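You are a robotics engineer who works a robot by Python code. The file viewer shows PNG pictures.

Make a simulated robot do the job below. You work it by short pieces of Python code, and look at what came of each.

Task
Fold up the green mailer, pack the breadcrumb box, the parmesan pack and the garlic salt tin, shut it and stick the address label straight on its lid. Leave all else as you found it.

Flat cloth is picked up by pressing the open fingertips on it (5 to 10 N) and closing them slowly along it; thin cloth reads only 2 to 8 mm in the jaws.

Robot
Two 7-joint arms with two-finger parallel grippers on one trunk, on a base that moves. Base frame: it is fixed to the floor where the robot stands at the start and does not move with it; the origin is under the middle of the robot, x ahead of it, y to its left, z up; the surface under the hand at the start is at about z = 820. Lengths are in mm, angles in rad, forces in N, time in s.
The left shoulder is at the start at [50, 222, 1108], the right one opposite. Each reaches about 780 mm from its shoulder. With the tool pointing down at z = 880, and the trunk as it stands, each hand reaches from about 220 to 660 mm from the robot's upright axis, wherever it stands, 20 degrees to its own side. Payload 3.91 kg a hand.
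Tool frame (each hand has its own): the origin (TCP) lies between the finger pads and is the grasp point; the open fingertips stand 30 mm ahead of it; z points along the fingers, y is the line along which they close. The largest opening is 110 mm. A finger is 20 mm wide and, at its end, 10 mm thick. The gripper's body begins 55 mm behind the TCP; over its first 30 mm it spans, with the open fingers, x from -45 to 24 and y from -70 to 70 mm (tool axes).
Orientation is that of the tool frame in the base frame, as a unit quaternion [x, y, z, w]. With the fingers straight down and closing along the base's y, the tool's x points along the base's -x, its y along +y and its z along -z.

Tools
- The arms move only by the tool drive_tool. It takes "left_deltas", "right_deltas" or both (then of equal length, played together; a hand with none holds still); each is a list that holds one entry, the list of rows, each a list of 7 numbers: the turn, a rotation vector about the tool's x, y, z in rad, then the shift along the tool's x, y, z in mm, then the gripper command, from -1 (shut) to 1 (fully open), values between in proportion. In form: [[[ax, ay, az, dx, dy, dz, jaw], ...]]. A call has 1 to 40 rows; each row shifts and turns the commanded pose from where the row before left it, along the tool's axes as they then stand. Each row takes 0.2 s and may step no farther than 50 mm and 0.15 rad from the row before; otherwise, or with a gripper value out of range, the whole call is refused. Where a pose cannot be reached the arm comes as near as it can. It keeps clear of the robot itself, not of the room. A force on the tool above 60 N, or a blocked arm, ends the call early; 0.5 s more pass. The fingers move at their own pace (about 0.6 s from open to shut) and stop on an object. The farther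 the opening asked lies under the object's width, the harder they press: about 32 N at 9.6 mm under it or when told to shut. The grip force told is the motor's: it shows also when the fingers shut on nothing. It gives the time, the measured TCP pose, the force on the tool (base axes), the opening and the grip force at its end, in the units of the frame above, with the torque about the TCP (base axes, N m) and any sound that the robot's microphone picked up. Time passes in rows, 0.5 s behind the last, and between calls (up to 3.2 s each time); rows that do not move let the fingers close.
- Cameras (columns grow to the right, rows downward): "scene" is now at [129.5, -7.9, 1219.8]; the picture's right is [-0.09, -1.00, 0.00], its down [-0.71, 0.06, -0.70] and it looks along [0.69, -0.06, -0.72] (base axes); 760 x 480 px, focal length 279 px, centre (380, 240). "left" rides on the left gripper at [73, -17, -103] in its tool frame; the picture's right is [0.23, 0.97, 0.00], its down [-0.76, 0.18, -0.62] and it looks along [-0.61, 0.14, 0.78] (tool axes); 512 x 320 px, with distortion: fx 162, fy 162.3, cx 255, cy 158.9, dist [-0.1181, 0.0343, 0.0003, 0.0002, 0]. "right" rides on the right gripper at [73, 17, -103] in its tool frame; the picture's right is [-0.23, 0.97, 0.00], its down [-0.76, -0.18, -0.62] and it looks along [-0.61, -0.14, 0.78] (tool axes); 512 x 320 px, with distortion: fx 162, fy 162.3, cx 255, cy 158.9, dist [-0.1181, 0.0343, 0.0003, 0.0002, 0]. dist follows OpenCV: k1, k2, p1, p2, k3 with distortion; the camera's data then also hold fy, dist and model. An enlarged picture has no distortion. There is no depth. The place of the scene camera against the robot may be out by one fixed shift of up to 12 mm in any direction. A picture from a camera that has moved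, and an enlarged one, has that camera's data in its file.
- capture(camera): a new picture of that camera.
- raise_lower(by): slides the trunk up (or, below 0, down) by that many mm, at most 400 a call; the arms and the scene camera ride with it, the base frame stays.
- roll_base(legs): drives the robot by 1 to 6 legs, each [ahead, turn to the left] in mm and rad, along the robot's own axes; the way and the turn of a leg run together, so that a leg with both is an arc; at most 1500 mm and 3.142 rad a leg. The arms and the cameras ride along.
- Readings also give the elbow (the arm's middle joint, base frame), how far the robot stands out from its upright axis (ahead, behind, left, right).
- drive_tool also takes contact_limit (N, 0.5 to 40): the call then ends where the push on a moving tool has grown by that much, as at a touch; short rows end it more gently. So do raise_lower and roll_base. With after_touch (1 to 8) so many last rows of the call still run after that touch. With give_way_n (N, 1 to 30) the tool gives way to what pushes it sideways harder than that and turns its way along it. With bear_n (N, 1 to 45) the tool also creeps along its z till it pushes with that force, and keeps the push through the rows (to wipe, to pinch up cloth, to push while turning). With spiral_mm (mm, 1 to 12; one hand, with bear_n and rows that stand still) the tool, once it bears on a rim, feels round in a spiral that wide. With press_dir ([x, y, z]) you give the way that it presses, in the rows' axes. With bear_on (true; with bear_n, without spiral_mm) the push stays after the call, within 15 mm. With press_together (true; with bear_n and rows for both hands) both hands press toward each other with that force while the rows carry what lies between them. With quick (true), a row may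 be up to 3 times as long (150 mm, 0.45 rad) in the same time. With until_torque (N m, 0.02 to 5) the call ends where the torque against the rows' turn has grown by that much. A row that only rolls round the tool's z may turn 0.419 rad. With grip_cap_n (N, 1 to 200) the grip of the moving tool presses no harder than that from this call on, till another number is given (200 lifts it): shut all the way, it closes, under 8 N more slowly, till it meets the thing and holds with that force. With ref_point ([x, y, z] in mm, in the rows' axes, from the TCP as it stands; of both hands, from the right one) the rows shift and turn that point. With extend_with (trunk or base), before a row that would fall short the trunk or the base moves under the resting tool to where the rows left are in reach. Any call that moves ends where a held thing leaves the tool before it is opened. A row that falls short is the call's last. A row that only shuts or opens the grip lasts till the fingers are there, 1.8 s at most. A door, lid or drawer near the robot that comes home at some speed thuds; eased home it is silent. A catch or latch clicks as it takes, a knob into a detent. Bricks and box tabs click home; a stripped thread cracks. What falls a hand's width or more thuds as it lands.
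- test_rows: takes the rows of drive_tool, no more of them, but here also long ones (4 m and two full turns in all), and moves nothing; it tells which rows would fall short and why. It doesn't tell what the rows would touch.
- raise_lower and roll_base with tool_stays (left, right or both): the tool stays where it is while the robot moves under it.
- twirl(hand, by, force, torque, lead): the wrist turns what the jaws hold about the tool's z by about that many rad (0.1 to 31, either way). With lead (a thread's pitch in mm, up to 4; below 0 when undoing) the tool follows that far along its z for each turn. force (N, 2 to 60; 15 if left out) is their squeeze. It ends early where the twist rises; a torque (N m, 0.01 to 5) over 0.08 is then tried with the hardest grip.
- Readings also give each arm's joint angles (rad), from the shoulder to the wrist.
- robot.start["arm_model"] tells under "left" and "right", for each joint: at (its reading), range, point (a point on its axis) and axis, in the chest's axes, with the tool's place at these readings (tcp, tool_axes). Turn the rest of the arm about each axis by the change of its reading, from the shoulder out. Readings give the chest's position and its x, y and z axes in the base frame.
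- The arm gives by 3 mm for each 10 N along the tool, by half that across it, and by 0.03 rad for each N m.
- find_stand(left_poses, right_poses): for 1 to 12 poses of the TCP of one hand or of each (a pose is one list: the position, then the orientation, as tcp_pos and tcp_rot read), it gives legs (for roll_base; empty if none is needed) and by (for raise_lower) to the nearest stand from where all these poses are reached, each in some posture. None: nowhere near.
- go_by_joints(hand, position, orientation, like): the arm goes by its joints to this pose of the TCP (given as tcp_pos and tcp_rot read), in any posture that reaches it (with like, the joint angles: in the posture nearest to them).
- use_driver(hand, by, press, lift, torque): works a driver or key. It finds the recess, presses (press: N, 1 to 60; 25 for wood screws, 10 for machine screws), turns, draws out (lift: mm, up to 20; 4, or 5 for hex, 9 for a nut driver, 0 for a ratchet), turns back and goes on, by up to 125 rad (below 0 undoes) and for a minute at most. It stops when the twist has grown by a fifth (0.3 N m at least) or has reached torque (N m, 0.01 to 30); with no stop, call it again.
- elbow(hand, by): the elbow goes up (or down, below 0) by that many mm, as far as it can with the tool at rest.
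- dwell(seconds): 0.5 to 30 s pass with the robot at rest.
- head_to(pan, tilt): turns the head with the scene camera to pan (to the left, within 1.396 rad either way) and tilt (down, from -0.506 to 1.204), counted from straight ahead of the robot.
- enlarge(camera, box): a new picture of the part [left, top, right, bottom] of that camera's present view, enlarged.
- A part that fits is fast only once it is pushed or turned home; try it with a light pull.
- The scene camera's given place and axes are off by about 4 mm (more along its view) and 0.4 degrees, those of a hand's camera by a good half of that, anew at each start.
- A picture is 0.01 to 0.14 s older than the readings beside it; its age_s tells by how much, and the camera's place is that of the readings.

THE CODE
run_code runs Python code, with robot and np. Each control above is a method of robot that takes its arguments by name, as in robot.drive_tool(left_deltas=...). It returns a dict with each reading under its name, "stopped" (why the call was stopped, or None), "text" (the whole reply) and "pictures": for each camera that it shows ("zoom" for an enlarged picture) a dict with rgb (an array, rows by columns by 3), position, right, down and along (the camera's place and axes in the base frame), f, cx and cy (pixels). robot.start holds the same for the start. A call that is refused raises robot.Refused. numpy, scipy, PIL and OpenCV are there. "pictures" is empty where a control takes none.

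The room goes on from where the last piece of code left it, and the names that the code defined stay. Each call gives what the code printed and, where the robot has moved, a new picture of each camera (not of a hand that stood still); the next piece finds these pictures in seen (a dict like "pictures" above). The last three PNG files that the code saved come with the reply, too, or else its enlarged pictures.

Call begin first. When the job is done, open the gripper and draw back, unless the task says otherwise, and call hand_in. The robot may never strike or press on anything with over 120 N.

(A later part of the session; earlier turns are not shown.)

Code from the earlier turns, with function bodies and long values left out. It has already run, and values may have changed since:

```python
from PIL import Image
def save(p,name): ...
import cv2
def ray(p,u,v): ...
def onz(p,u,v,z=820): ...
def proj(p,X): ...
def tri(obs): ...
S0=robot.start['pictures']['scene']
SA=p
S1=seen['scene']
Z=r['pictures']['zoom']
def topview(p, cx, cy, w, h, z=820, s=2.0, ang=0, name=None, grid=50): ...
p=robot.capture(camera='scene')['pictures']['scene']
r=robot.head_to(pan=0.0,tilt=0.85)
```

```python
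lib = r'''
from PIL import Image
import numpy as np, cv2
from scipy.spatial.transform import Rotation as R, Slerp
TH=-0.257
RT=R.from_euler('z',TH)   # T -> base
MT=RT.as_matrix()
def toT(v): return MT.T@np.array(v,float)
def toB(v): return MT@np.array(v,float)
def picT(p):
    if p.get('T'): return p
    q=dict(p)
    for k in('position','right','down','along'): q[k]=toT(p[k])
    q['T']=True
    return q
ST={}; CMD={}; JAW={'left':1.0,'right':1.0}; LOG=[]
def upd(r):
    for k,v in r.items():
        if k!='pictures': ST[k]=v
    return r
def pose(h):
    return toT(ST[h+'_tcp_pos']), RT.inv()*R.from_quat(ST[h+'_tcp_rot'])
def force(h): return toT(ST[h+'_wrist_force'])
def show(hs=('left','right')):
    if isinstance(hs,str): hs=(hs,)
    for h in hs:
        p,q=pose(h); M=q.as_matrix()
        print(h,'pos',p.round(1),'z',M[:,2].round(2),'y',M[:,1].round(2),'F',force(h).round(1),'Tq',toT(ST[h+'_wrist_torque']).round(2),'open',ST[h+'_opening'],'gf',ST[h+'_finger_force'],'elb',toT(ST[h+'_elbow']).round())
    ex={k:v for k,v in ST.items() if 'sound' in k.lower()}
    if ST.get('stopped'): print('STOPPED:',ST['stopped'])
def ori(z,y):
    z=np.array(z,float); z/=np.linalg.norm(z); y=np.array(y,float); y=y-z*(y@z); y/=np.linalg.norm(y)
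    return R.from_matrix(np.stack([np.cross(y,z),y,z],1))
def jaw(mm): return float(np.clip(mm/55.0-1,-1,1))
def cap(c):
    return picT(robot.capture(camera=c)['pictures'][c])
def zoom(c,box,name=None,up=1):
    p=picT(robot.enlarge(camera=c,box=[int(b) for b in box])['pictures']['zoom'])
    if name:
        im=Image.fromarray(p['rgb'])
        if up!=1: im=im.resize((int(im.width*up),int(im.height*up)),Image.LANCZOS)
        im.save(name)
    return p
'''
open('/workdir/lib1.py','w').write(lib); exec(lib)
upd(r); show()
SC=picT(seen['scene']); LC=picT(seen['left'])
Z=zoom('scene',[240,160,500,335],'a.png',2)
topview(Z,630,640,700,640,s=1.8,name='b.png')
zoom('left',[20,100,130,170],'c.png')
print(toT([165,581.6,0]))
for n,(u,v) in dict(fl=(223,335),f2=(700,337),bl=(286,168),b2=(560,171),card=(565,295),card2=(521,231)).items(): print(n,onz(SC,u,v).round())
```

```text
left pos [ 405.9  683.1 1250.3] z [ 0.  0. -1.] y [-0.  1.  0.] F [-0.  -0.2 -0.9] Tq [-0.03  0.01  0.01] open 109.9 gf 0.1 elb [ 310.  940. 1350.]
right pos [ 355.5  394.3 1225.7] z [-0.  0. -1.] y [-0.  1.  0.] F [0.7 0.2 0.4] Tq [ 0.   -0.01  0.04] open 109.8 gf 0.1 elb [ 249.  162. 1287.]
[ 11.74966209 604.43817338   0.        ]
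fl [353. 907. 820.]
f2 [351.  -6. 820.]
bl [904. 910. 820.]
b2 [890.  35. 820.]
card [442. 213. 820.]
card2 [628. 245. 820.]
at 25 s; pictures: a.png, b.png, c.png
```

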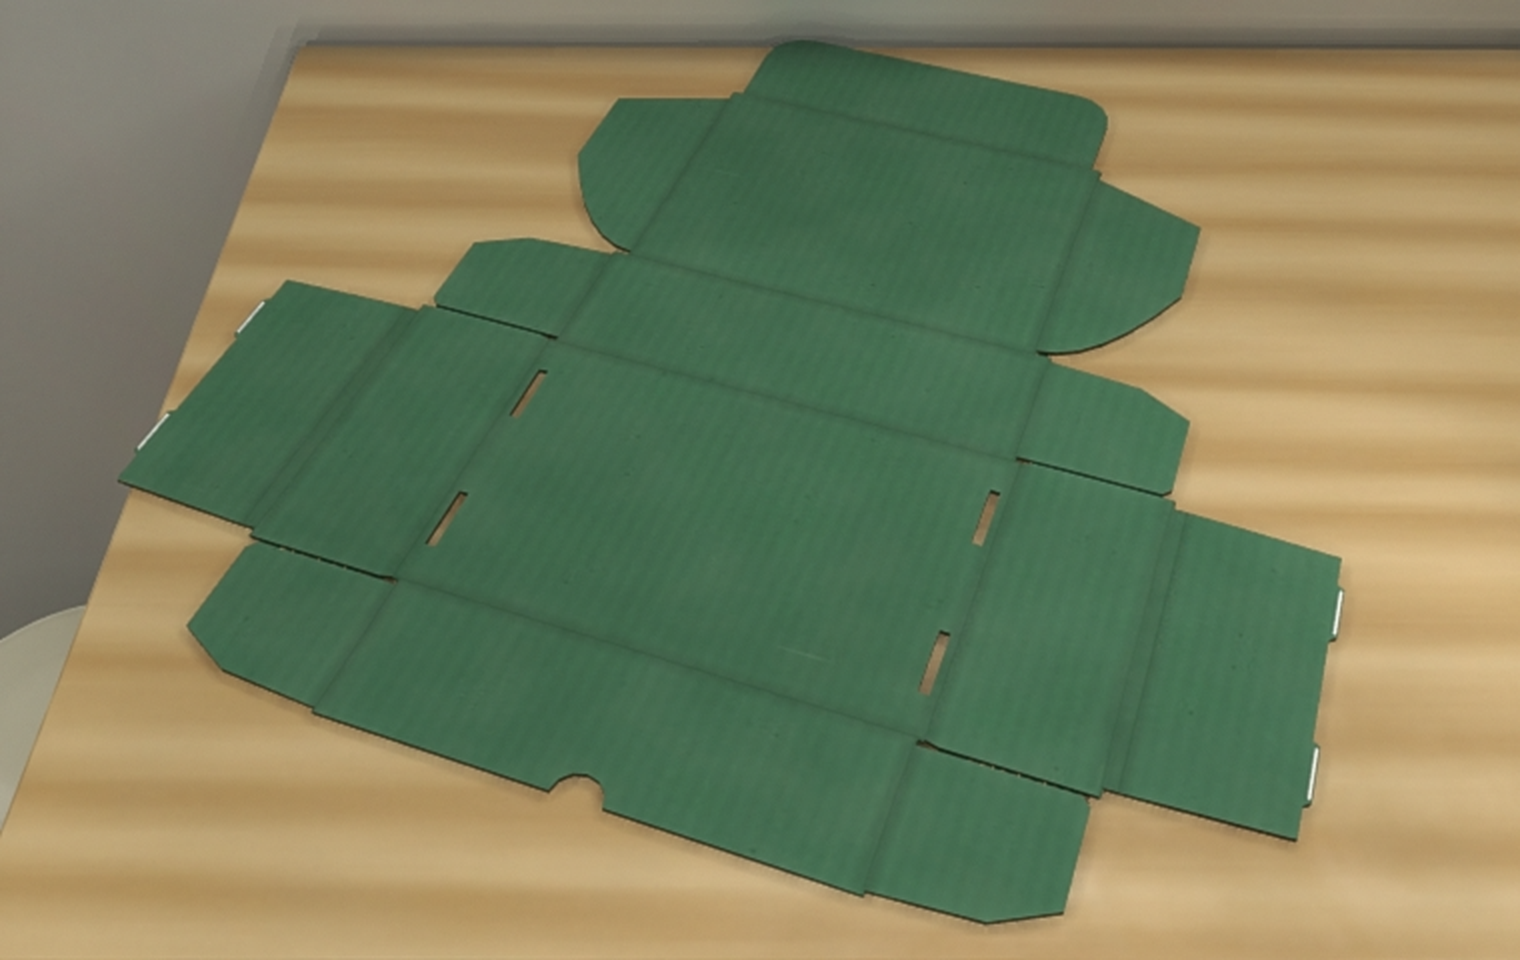

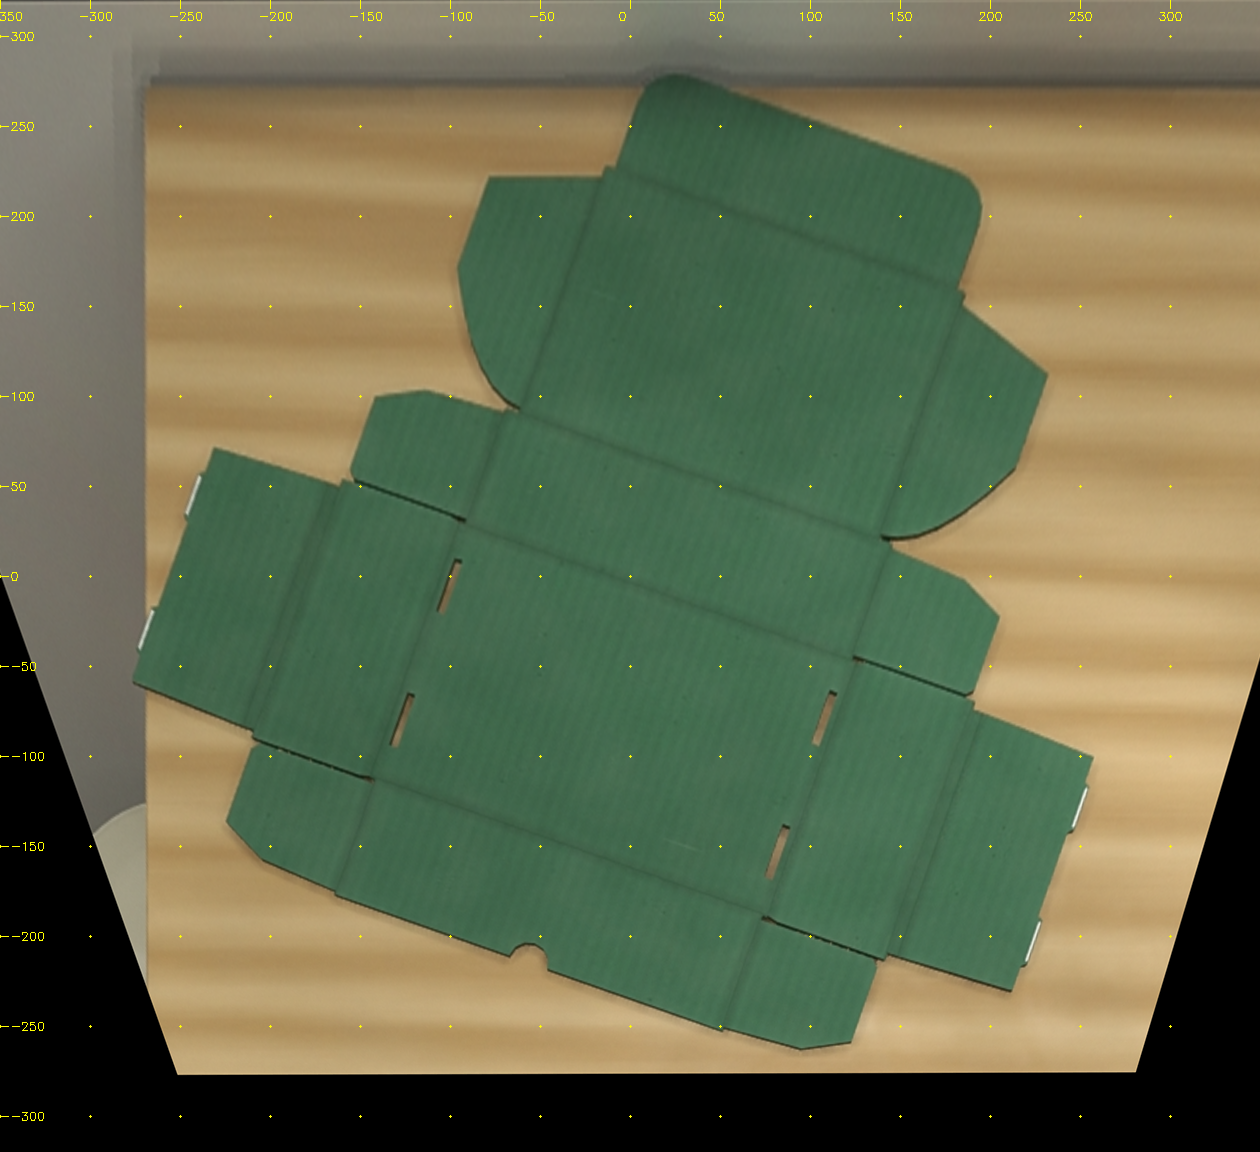

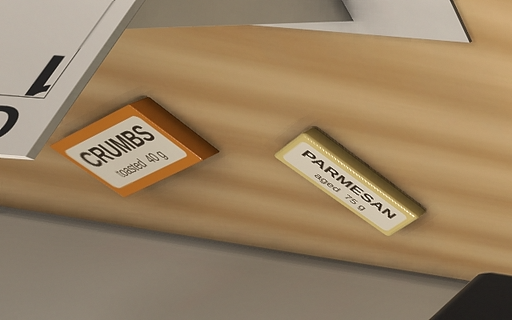

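```python
a=np.radians(-19.5)
Z1=zoom('scene',[245,195,395,320]); Z2=zoom('scene',[350,215,500,335]); Z3=zoom('scene',[320,160,470,260])
c=np.array([550.7,647.6]); U=np.array([np.cos(a),np.sin(a)]); V=np.array([-np.sin(a),np.cos(a)])
cc=c+U*100
topview(Z,cc[0],cc[1],560,540,z=823,s=2.5,ang=a,name='a.png',grid=20);
zoom('scene',[170,0,400,130],'b.png',1.5)
zoom('scene',[520,10,760,180],'c.png',1.5);
```

```text
at 25 s; pictures: a.png, b.png, c.png
```

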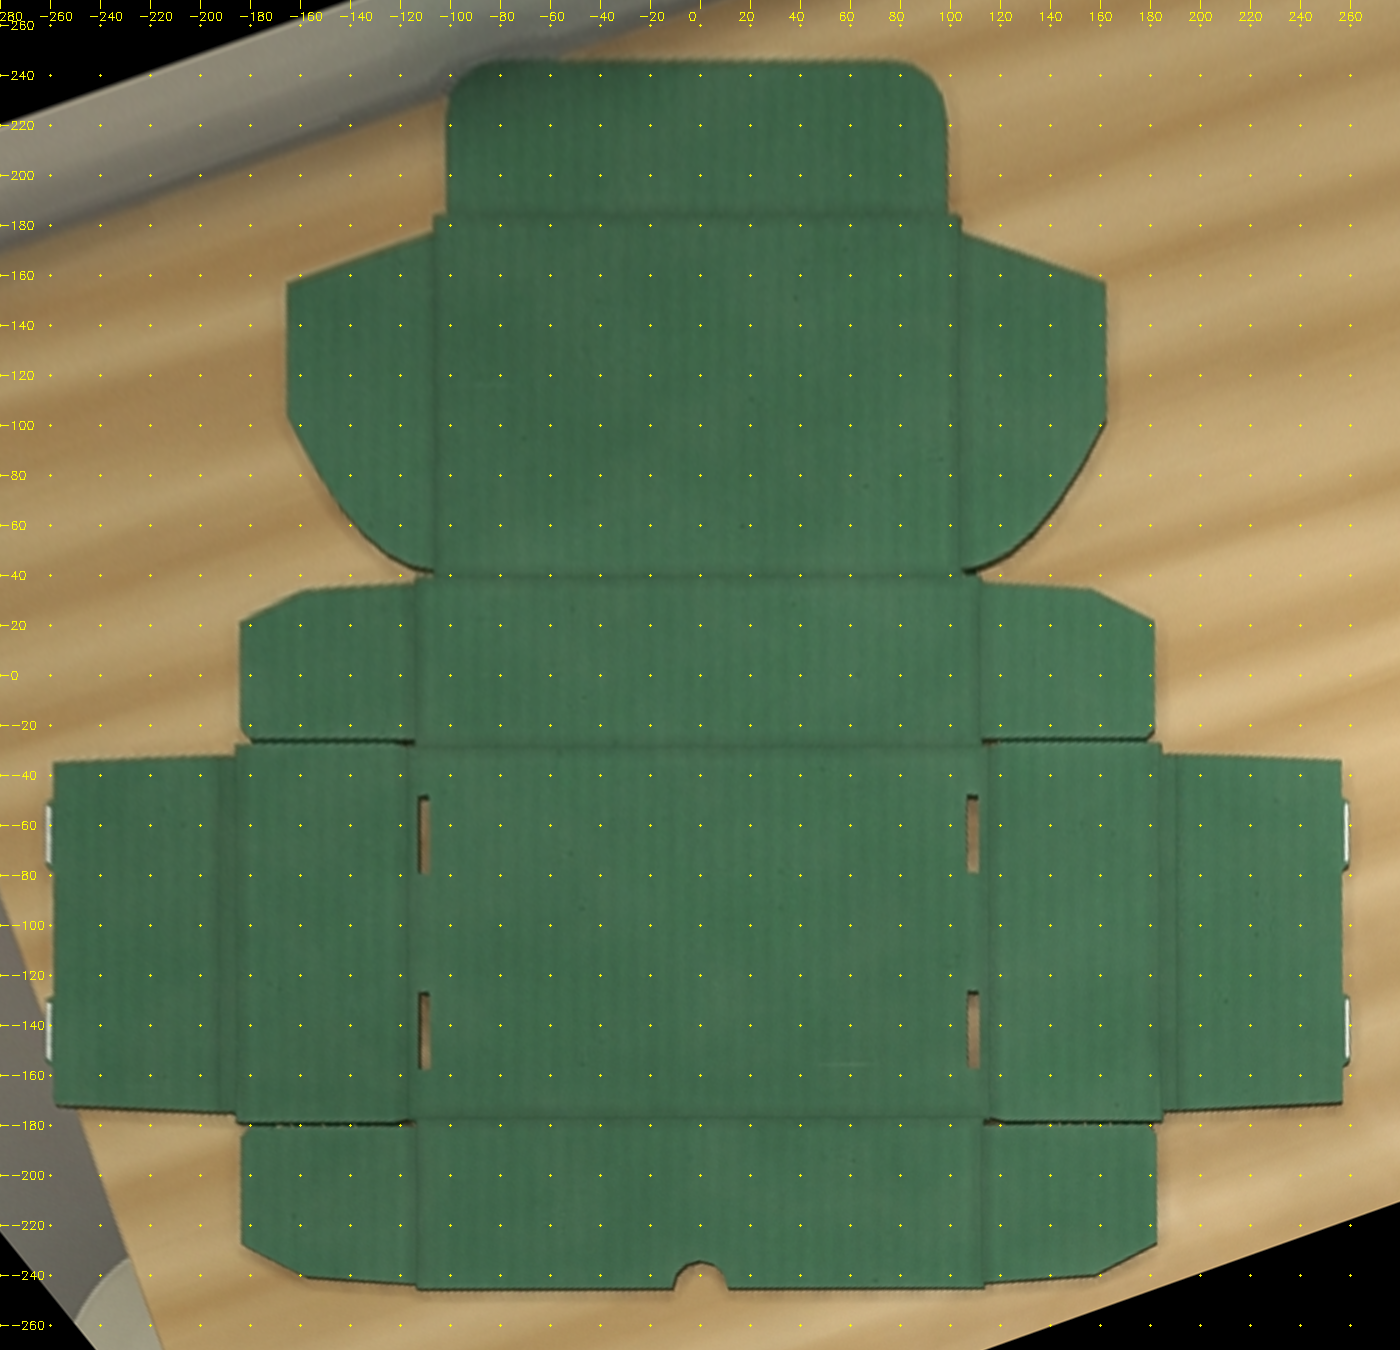

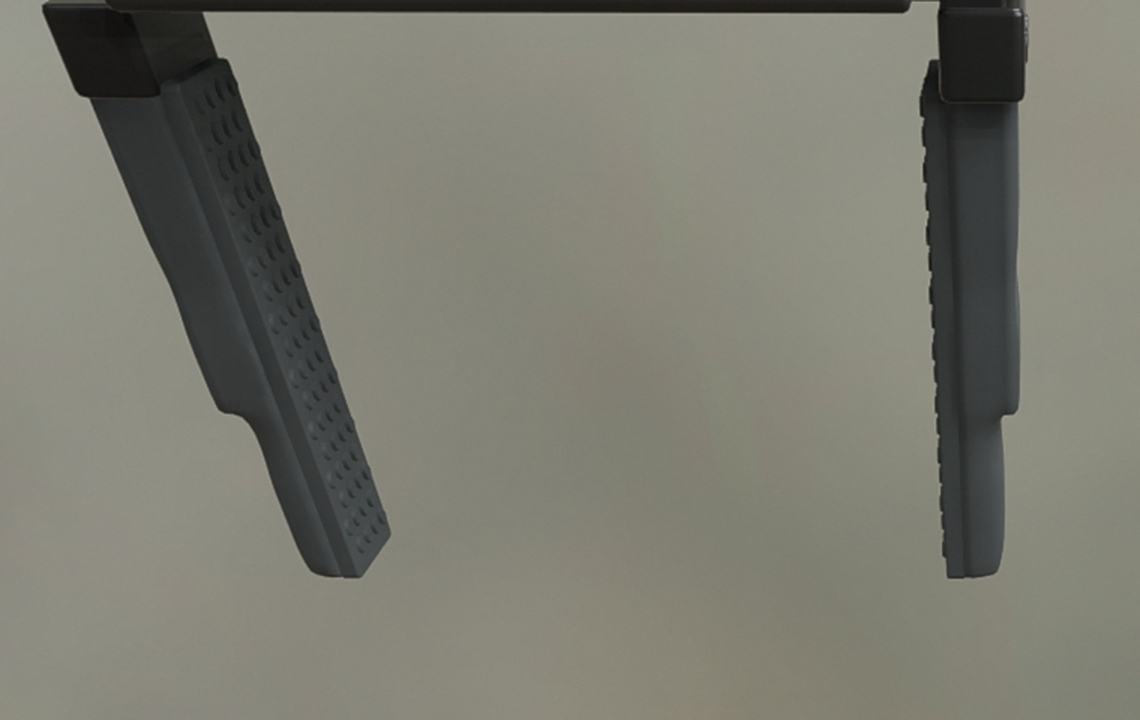

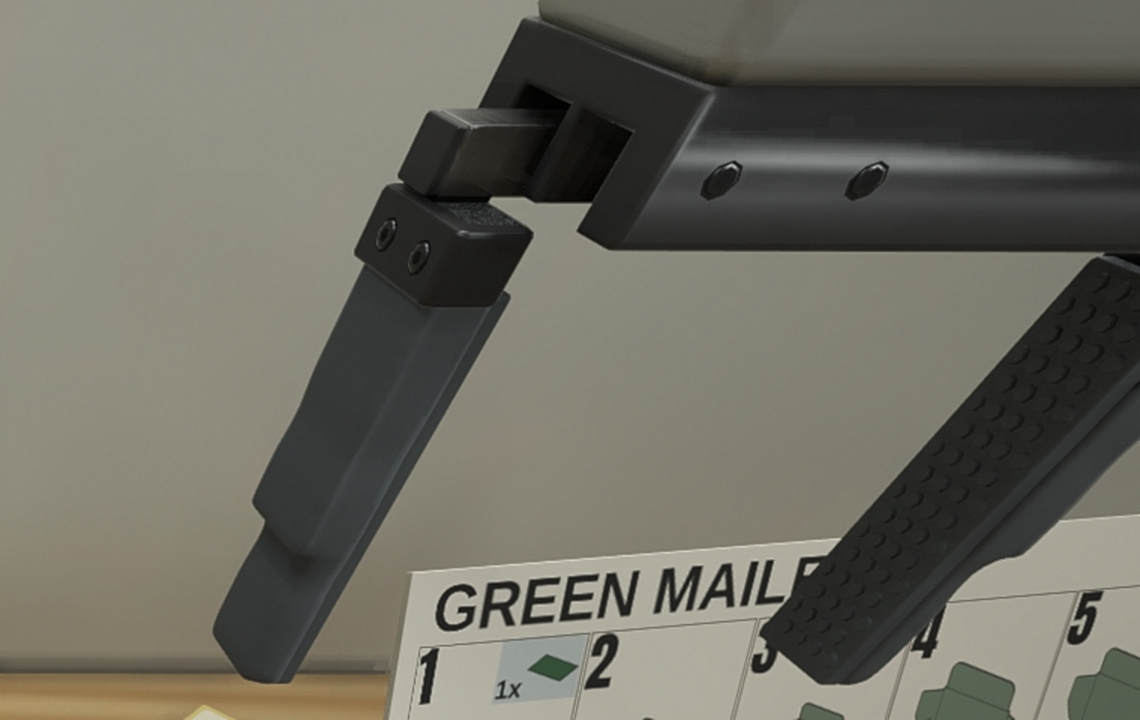

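```python
lib2 = r'''
def mkrows(p0,q0,wps,j0,v=30.,w=0.12):
    rows=[]; p=np.array(p0,float); q=q0; j=j0
    for wp in wps:
        p1=p if wp[0] is None else np.array(wp[0],float); q1=q if wp[1] is None else wp[1]
        j1=j if len(wp)<3 or wp[2] is None else wp[2]
        ang=(q.inv()*q1).magnitude()
        n=wp[3] if len(wp)>3 else max(1,int(np.ceil(max(np.linalg.norm(p1-p)/v,ang/w)-1e-9)))
        rv=(q.inv()*q1).as_rotvec()/n; dp=(p1-p)/n
        for i in range(n):
            rows.append([*map(float,rv),*map(float,q.inv().apply(dp)),float(j1)])
            q=q*R.from_rotvec(rv)
        p=p1; q=q1; j=j1
    return rows
def sounds(r):
    for l in r['text'].split('\n'):
        k=l.split(':')[0]
        if not (k.startswith(('left_','right_','trunk travel','robot x','stands out','chest','head pan')) or k=='t'): print('  >>',l)
LAST={}
def drive(rowsd,quiet=False,**kw):
    n=max(len(v) for v in rowsd.values())
    for h in rowsd:
        while len(rowsd[h])<n: rowsd[h].append([0,0,0,0,0,0,rowsd[h][-1][6]])
    for i in range(0,n,40):
        a={h+'_deltas':[rowsd[h][i:i+40]] for h in rowsd}
        r=upd(robot.drive_tool(**a,**kw)); sounds(r)
        for c,p in r['pictures'].items(): LAST[c]=picT(p)
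        for h in rowsd: JAW[h]=rowsd[h][i:i+40][-1][6]
        if r['stopped']: break
    if not quiet: show(tuple(rowsd))
    return r
def go(h,wps,v=30.,w=0.12,hold=0,quiet=False,**kw):
    if isinstance(wps,tuple): wps=[wps]
    p,q=pose(h); rows=mkrows(p,q,wps,JAW[h],v,w)
    rows+= [[0,0,0,0,0,0,rows[-1][6]]]*hold
    return drive({h:rows},quiet=quiet,**kw)
def go2(L,Rr,v=30.,w=0.12,quiet=False,**kw):
    d={}
    for h,wps in(('left',L),('right',Rr)):
        if isinstance(wps,tuple): wps=[wps]
        p,q=pose(h); d[h]=mkrows(p,q,wps,JAW[h],v,w)
    return drive(d,quiet=quiet,**kw)
def test(h,wps,v=150.,w=0.4):
    if isinstance(wps,tuple): wps=[wps]
    p,q=pose(h); rows=mkrows(p,q,wps,JAW[h],v,w)
    r=robot.test_rows(**{h+'_deltas':[rows]}); print(h,len(rows),'rows:',r['text']); return r
def rel(h,d,j=None,**kw):
    p,q=pose(h); return go(h,(p+np.array(d,float),q,j),**kw)
def grip(h,j,n=1,**kw):
    return drive({h:[[0,0,0,0,0,0,float(j)]]*n},**kw)
def down(yaw=0): return R.from_euler('z',yaw,degrees=True)*ori([0,0,-1],[0,1,0])
def rot(ax,deg): 
    ax=np.array({'x':[1,0,0],'y':[0,1,0],'z':[0,0,1]}[ax] if isinstance(ax,str) else ax,float)
    return R.from_rotvec(ax/np.linalg.norm(ax)*np.radians(deg))
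def at(pt,q,loc=(0,0,30)):
    return np.array(pt,float)-q.apply(np.array(loc,float))
def tip(h,loc=(0,0,30)):
    p,q=pose(h); return p+q.apply(np.array(loc,float))
def mf(h,t=0.5):
    upd(robot.dwell(seconds=t)); return force(h)
'''
open('/workdir/lib2.py','w').write(lib2); exec(lib2)
upd(robot.raise_lower(by=-90)); show()
c=np.array([548.3,648.4])
go('left',(at([*c,850],down(-19.5)),down(-19.5),1.0))
print(ST['left_joint angles'],ST['chest position'])
```

```text
left pos [ 405.8  683.5 1160.3] z [ 0.  0. -1.] y [-0.  1.  0.] F [-0.4 -0.4 -0.4] Tq [ 0.    0.02 -0.01] open 109.9 gf 0.0 elb [ 309.  940. 1264.]
right pos [ 354.2  394.6 1137. ] z [-0.  0. -1.] y [-0.  1.  0.] F [-0.5  0.1 -0.1] Tq [ 0.02 -0.   -0.02] open 109.8 gf 0.0 elb [ 252.  159. 1197.]
  >> left joints allow a turn about the tool's z of: [0.349, -5.585]
left pos [548.  649.3 878.8] z [-0.  0. -1.] y [ 0.34  0.94 -0.  ] F [-0.8  0.6  0.2] Tq [-0.    0.01 -0.03] open 109.9 gf 0.1 elb [ 354.  857. 1121.]
[1.499, 0.166, -1.733, 1.056, -1.545, 1.386, -2.594] [164.4, 583.7, 1146.5]
at 30 s; pictures: scene, right, left
```

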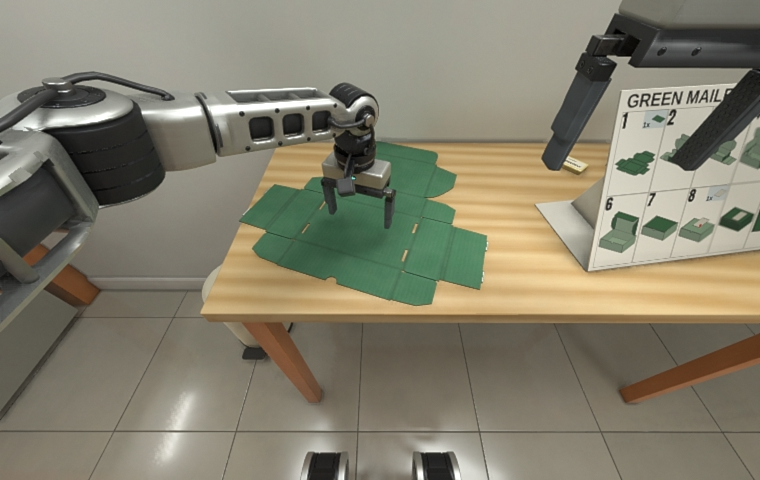

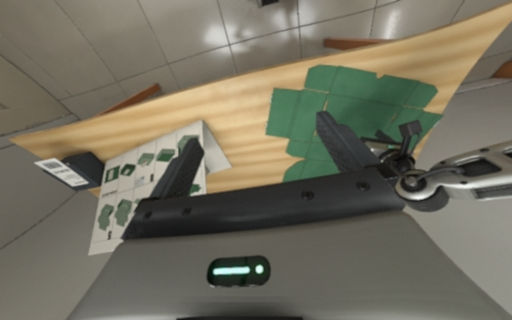

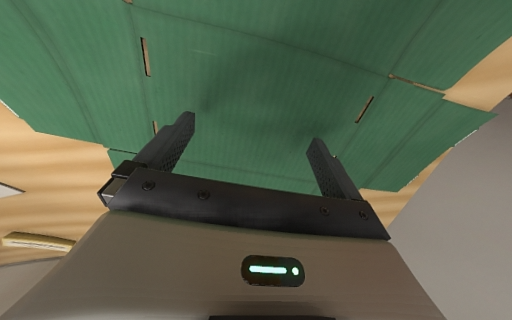

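```python
L0=LAST['left']
r=rel('left',[0,0,-18],v=10,quiet=True)
r=rel('left',[0,0,-16],v=1.5,contact_limit=3)
print(tip('left'), mf('left'), tip('left'))
```

```text
Traceback (most recent call last):
  File "code11", line 2, in <module>
    L0=LAST['left']
       ~~~~^^^^^^^^
KeyError: 'left'
at 30 s; pictures: none, as the robot has not moved
```

```python
L0=picT(seen['left'])
r=rel('left',[0,0,-18],v=10,quiet=True)
r=rel('left',[0,0,-16],v=1.5,contact_limit=3)
print(tip('left'), mf('left'), tip('left'))
```

```text
>> left joints allow a turn about the tool's z of: [0.349, -5.585]
  >> left joints allow a turn about the tool's z of: [0.349, -5.585]
  >> stopped in row 8 (left hand): the force on the tool changed by as much as was asked; the commanded pose now lies on the row's line, as far along as the tool got
left pos [550.3 648.  853.4] z [-0.  0. -1.] y [ 0.34  0.94 -0.  ] F [-0.5  0.5  0.5] Tq [ 0.02 -0.01  0.02] open 109.9 gf 0.0 elb [ 355.  852. 1106.]
STOPPED: stopped in row 8 (left hand): the force on the tool changed by as much as was asked; the commanded pose now lies on the row's line, as far along as the tool got
[550.21676946 647.95270262 823.40005994] [0.60571214 0.05579245 0.8       ] [550.21423306 647.89278521 823.50011988]
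at 33 s; pictures: scene, left
```

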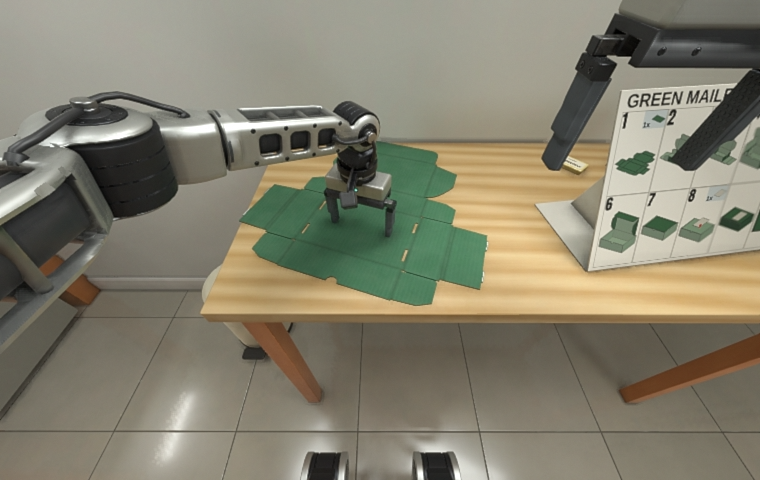

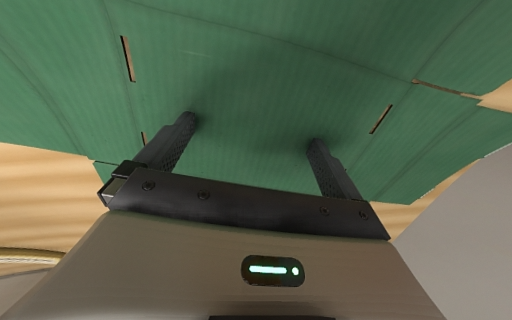

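```python
p,q=pose('left')
r=go('left',[(p,q,1.0,4),([510,640,p[2]],down(-17),1.0,5),([445,605,p[2]],down(0),1.0,10)],bear_n=8)
print(tip('left'))
Z=zoom('scene',[200,160,540,375],'a.png',1.5)
topview(Z,560,600,640,640,z=823,s=1.6,name='b.png');
```

```text
>> left joints allow a turn about the tool's z of: [1.047, -4.887]
left pos [443.  605.2 853.1] z [ 0.  0. -1.] y [0. 1. 0.] F [3.3 1.5 8.2] Tq [ 0.06 -0.06 -0.03] open 109.8 gf 0.1 elb [ 355.  872. 1112.]
[443.14355127 605.19935485 823.10024024]
at 37 s; pictures: scene, left, a.png, b.png
```

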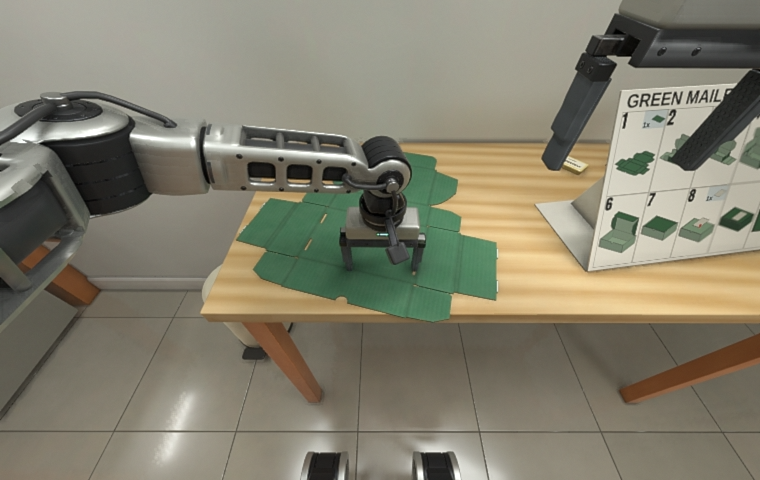

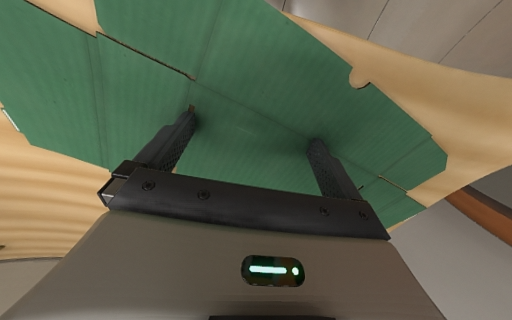

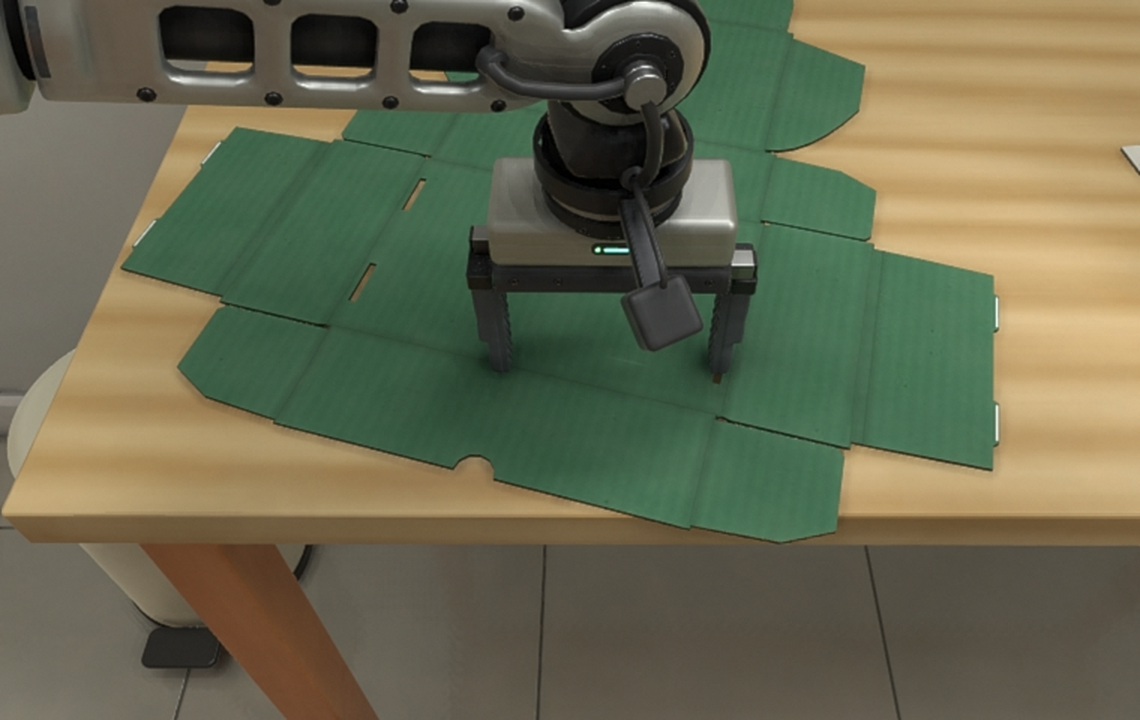

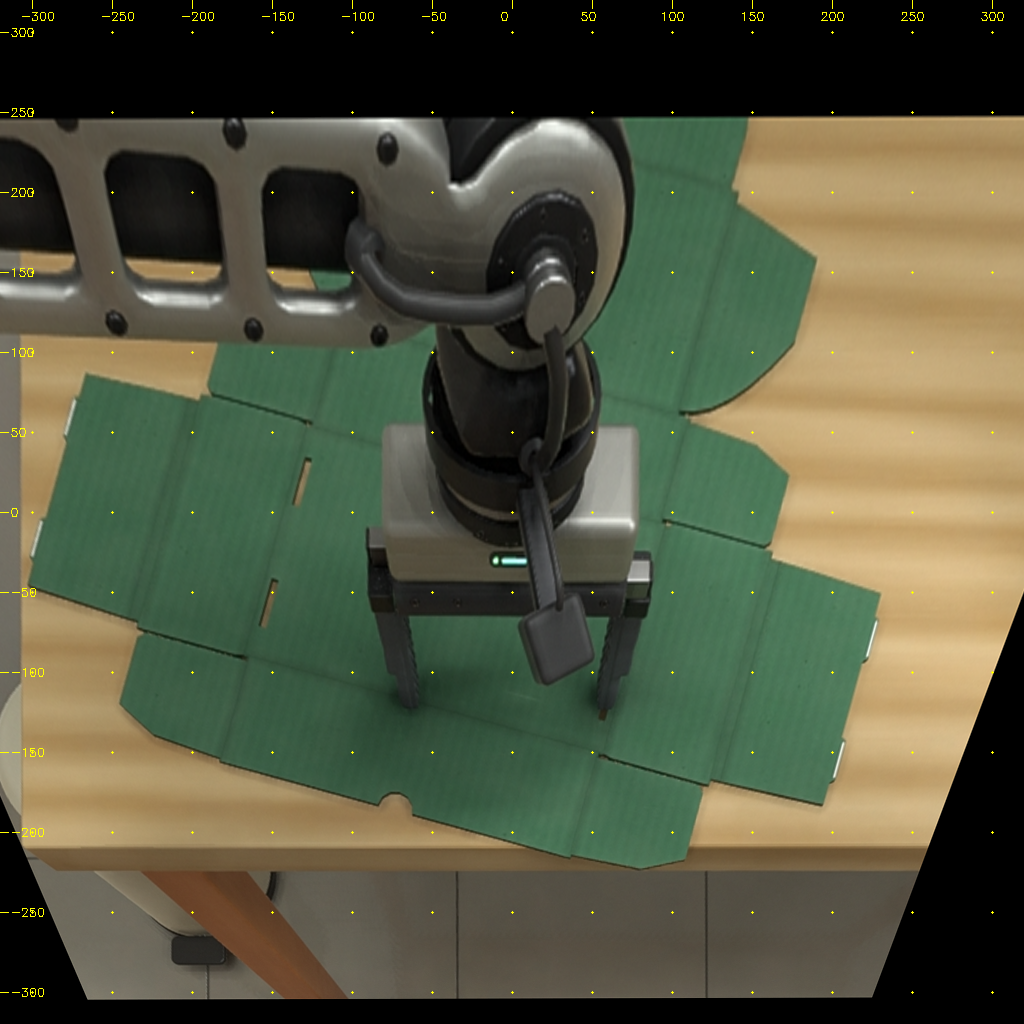

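```python
La=cap('left')
p,q=pose('left')
r=go('left',[(p,q,1.0,4),(p+[-20,0,0],q,1.0,10)],bear_n=14)
Lb=cap('left')
Image.fromarray(np.vstack([La['rgb'],Lb['rgb']])).save('a.png')
```

```text
>> left joints allow a turn about the tool's z of: [1.222, -5.061]
left pos [425.4 604.1 853. ] z [ 0.01 -0.   -1.  ] y [ 0.  1. -0.] F [ 5.6 -0.3 12.8] Tq [ 0.19 -0.07  0.  ] open 109.8 gf 0.1 elb [ 354.  874. 1113.]
at 40 s; pictures: scene, left, a.png
```

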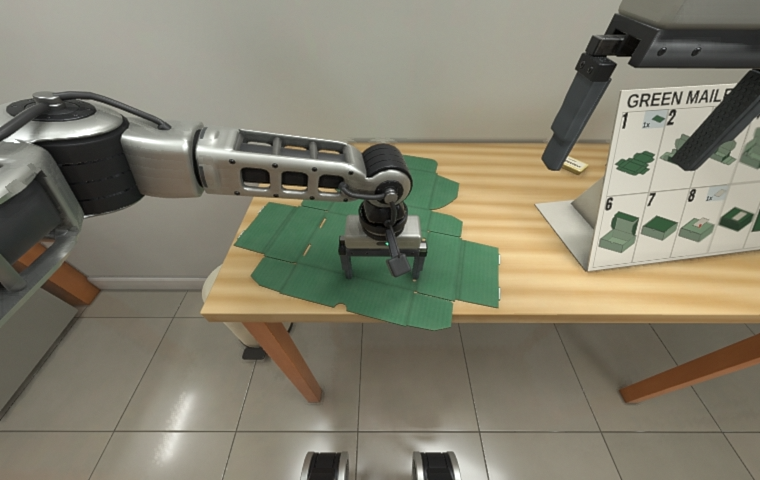

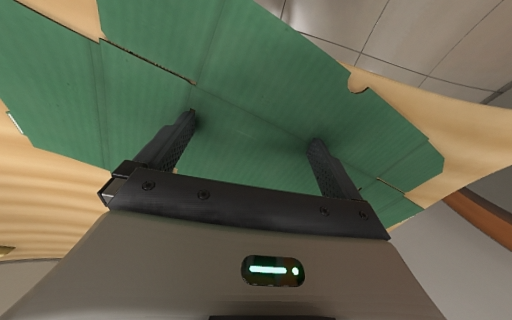

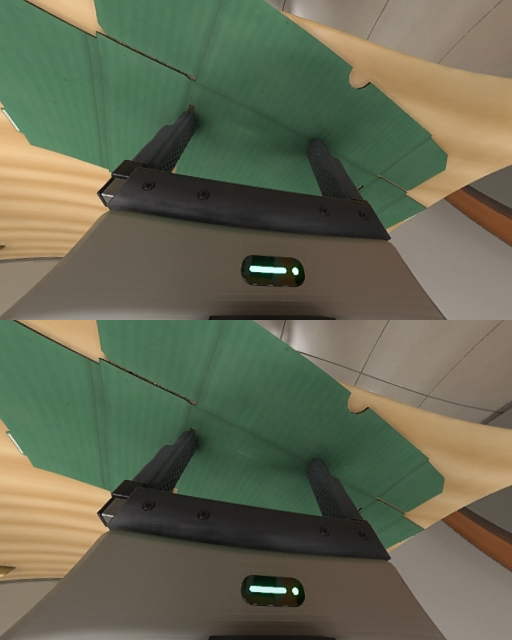

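```python
lib3 = r'''
from scipy.optimize import least_squares
PAN={}
def addp(n,par,pt,out,poly):
    out=np.array([*out,0.]); PAN[n]=dict(par=par,pt=np.array([*pt,0.]),ax=np.cross(out,[0,0,1.]),poly=np.array([[*p,0.] for p in poly]))
addp('base',None,(0,0),(1,0),[(-74.5,-116),(-74.5,116),(74.5,116),(74.5,-116)])
addp('F','base',(-74.5,0),(-1,0),[(-74.5,-113.5),(-74.5,113.5),(-143,113.5),(-143,11),(-135,8),(-132,0),(-135,-8),(-143,-11),(-143,-113.5)])
addp('B','base',(74.5,0),(1,0),[(74.5,-113.5),(74.5,113.5),(142.5,113.5),(142.5,-113.5)])
addp('lid','B',(142.5,0),(1,0),[(142.5,-105),(142.5,105),(287,105),(287,-105)])
addp('tuck','lid',(287,0),(1,0),[(287,-100),(287,100),(328,100),(342,94),(348,80),(348,-80),(342,-94),(328,-100)])
for s,n in((1,'L'),(-1,'R')):
    addp('eF'+n,'F',(0,113*s),(0,s),[(-77,113*s),(-77,180*s),(-80,183*s),(-125,183*s),(-137.5,158*s),(-140.5,113*s)])
    addp('eB'+n,'B',(0,113*s),(0,s),[(77,113*s),(77,180*s),(80,183*s),(124,183*s),(137,158*s),(140,113*s)])
    addp('o'+n,'base',(0,116*s),(0,s),[(-75.5,116*s),(-75.5,185*s),(75.5,185*s),(75.5,116*s)])
    addp('s'+n,'o'+n,(0,185*s),(0,s),[(-71.5,185*s),(-71.5,191.5*s),(71.5,191.5*s),(71.5,185*s)])
    addp('i'+n,'s'+n,(0,191.5*s),(0,s),[(-71.5,191.5*s),(-68.5,257.5*s),(-53,257.5*s),(-52,260.5*s),(-26,260.5*s),(-25,257.5*s),(25,257.5*s),(26,260.5*s),(52,260.5*s),(53,257.5*s),(68.5,257.5*s),(71.5,191.5*s)])
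    addp('d'+n,'lid',(0,105*s),(0,s),[(144,105*s),(147,118*s),(155,130*s),(172,145*s),(204,164*s),(259,164*s),(279,105*s)])
BX=dict(x=500.,y=630.,z=822.,a=-15.,pitch=0.,roll=0.)
for n in PAN: BX[n]=0.
def ptf(n,B):
    P=PAN[n]
    if P['par'] is None:
        return R.from_euler('ZYX',[B['a'],B['pitch'],B['roll']],degrees=True),np.array([B['x'],B['y'],B['z']])
    q,t=ptf(P['par'],B); h=R.from_rotvec(P['ax']*np.radians(B[n]))
    return q*h, t+q.apply(P['pt']-h.apply(P['pt']))
def ppt(n,u,v,w=0,B=None):
    q,t=ptf(n,B or BX); return t+q.apply([u,v,w])
def bw(u,v,z):
    a=np.radians(BX['a']); return np.array([BX['x']+u*np.cos(a)-v*np.sin(a),BX['y']+u*np.sin(a)+v*np.cos(a),z])
def wb(p):
    a=np.radians(BX['a']); dx,dy=p[0]-BX['x'],p[1]-BX['y']; return np.array([dx*np.cos(a)+dy*np.sin(a),-dx*np.sin(a)+dy*np.cos(a),p[2]])
def bq(): return rot('z',BX['a'])
def overlay(p,name,B=None,up=1.5,only=None,pts=None):
    B=B or BX; im=cv2.resize(p['rgb'],None,fx=up,fy=up,interpolation=cv2.INTER_CUBIC)
    for n,P in PAN.items():
        if only and n not in only: continue
        q,t=ptf(n,B); X=q.apply(P['poly'])+t; X=np.vstack([X,X[:1]])
        X=np.vstack([np.linspace(X[i],X[i+1],8) for i in range(len(X)-1)])
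        d=(X-p['position'])@p['along']/np.linalg.norm(X-p['position'],axis=1)
        uv=(proj(p,X)+0.5)*up-0.5
        for i in range(len(uv)-1):
            if d[i]>0.35 and d[i+1]>0.35: cv2.line(im,tuple((uv[i]*8).astype(int).tolist()),tuple((uv[i+1]*8).astype(int).tolist()),(255,60,255),1,cv2.LINE_AA,3)
    if pts is not None:
        for uv in (proj(p,pts)+0.5)*up-0.5: cv2.circle(im,tuple(uv.astype(int).tolist()),3,(255,255,0),-1)
    if name: Image.fromarray(im).save(name)
    return im
def fit(obs,keys,B=None,apply=True):
    # obs: (pic,(px,py),panel,u,v)
    B=dict(B or BX)
    def f(x):
        for k,v in zip(keys,x): B[k]=v
        return np.concatenate([(proj(o[0],ppt(o[2],*o[3:],B=B))[0]-o[1])*np.linalg.norm(ppt(o[2],*o[3:],B=B)-o[0]['position'])/o[0]['f'] for o in obs])
    s=least_squares(f,[B[k] for k in keys]); res=f(s.x)
    print({k:round(B[k],1) for k in keys},'res mm',np.linalg.norm(res.reshape(-1,2),axis=1).round(1))
    if apply: BX.update(B)
    return B
'''
open('/workdir/lib3.py','w').write(lib3); exec(lib3)
rel('left',[0,0,25],quiet=True)
q=rot('y',-20)*down(0)
go('left',(at([450,640,900],q),q))
Z=zoom('scene',[200,160,540,375],'a.png',1.5)
```

```text
>> left joints allow a turn about the tool's z of: [1.222, -4.712]
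  >> left joints allow a turn about the tool's z of: [1.571, -4.887]
left pos [435.9 638.2 928.3] z [ 0.34  0.01 -0.94] y [-0.    1.    0.01] F [-0.6  0.3  0.2] Tq [-0.01 -0.02  0.  ] open 109.9 gf 0.0 elb [ 342.  919. 1166.]
at 42 s; pictures: scene, left, a.png
```

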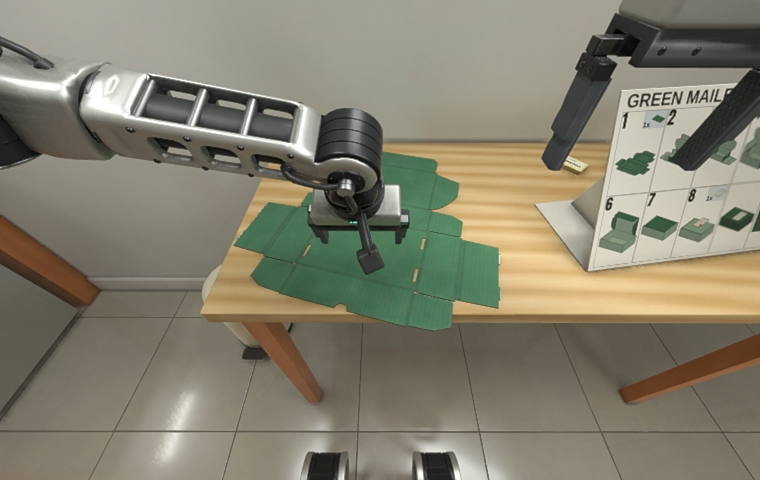

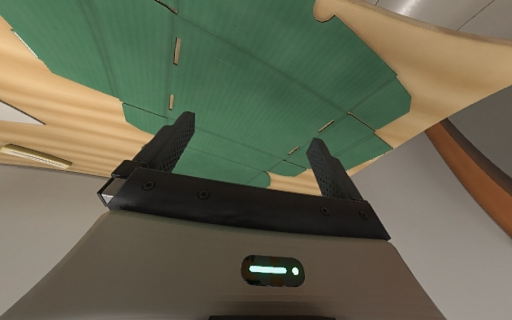

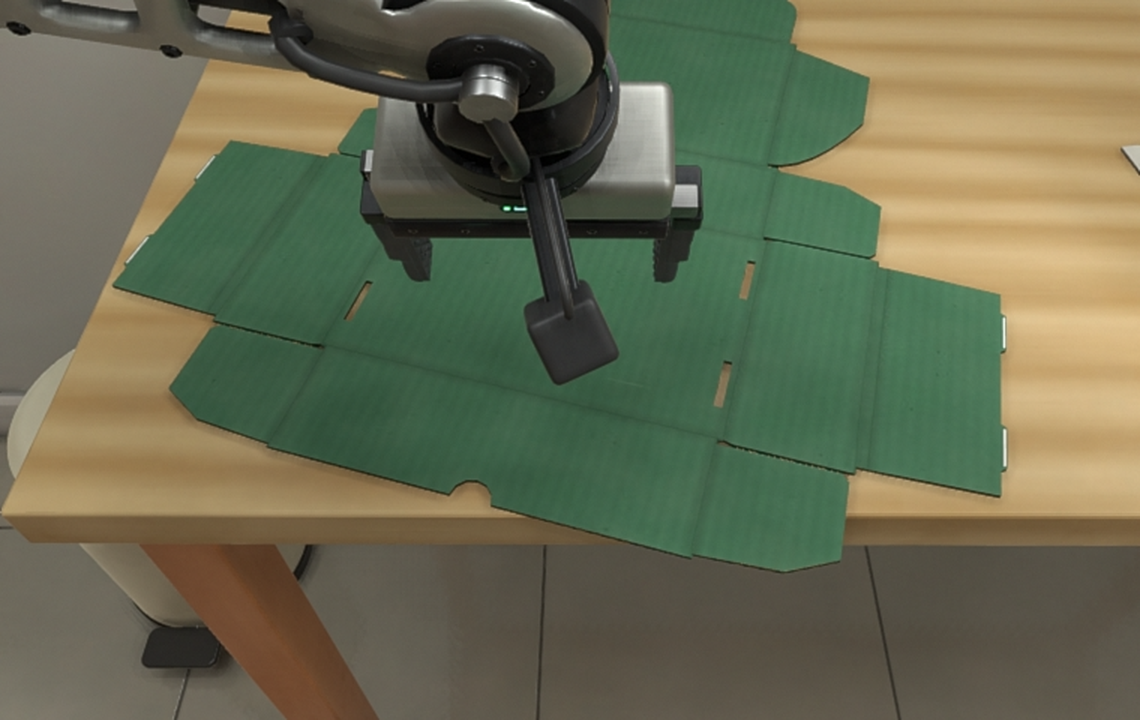

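```python
BX['z']=823
k=1/1.5
fit([(Z,np.array([113,287])*k,'iL',-68.5,257.5),(Z,np.array([231,141])*k,'iL',68.5,257.5),(Z,np.array([1000,495])*k,'iR',-68.5,-257.5),(Z,np.array([1000,295])*k,'iR',68.5,-257.5),(Z,np.array([268,446])*k,'F',-143,113.5),(Z,np.array([692,557])*k,'F',-143,-113.5),(Z,np.array([869,78])*k,'dR',259,-164)],['x','y','a'])
overlay(Z,'a.png'); overlay(picT(seen['left']),'b.png',up=2.5)
def goc(h,p,q,j=None,**kw):
    go(h,(p,q,j),quiet=True,**kw)
    for i in range(2):
        p1,q1=pose(h)
        if np.linalg.norm(p1-p)>1.0 or (q1.inv()*q).magnitude()>0.012:
            if np.linalg.norm(p1-p)>15 or ST['stopped']: print('FAR from target',(p1-p).round(1)); break
            go(h,(p,q,j),quiet=True)
    show(h)
def sounds(r):
    for l in r['text'].split('\n'):
        k=l.split(':')[0]
        if not (k.startswith(('left_','right_','trunk travel','robot x','stands out','chest','head pan','left joints allow','right joints allow','stopped in')) or k=='t'): print('  >>',l)
q=bq()*rot('y',-20)*down(0)
goc('left',at(bw(30,0,835),q),q)
r=rel('left',[0,0,-14],v=1.5,contact_limit=3); print(tip('left'))
La=cap('left')
p,q=pose('left'); t0=tip('left')
q1=rot('y',-20)*down(0)
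dn=q.inv().apply([0,0,-1]).tolist()
r=go('left',[(p,q,1.0,4),(at([470,600,t0[2]],q1),q1,1.0,24)],bear_n=12,press_dir=dn)
Lb=cap('left')
Image.fromarray(np.vstack([La['rgb'],Lb['rgb']])).save('c.png')
```

```text
{'x': np.float64(496.9), 'y': np.float64(635.3), 'a': np.float64(-15.3)} res mm [0.8 0.3 0.9 1.3 1.1 0.7 0.7]
left pos [515.2 630.4 864.1] z [ 0.33 -0.09 -0.94] y [ 0.27  0.96 -0.  ] F [ 0.1  0.7 -0.1] Tq [-0.02  0.   -0.01] open 109.9 gf 0.0 elb [ 347.  904. 1128.]
left pos [514.6 631.9 853.7] z [ 0.33 -0.09 -0.94] y [ 0.27  0.96 -0.  ] F [ 0.6  0.6 -0.2] Tq [ 0.05 -0.01 -0.01] open 109.9 gf 0.0 elb [ 349.  902. 1121.]
STOPPED: stopped in row 9 (left hand): the force on the tool changed by as much as was asked; the commanded pose now lies on the row's line, as far along as the tool got
[524.44386796 629.06623167 825.49948124]
left pos [462.  597.9 854.2] z [ 0.36  0.   -0.93] y [-0.  1.  0.] F [ 3.1  3.4 10.8] Tq [ 0.05 -0.08 -0.12] open 109.8 gf 0.1 elb [ 350.  871. 1115.]
at 53 s; pictures: scene, left, a.png, b.png, c.png
```

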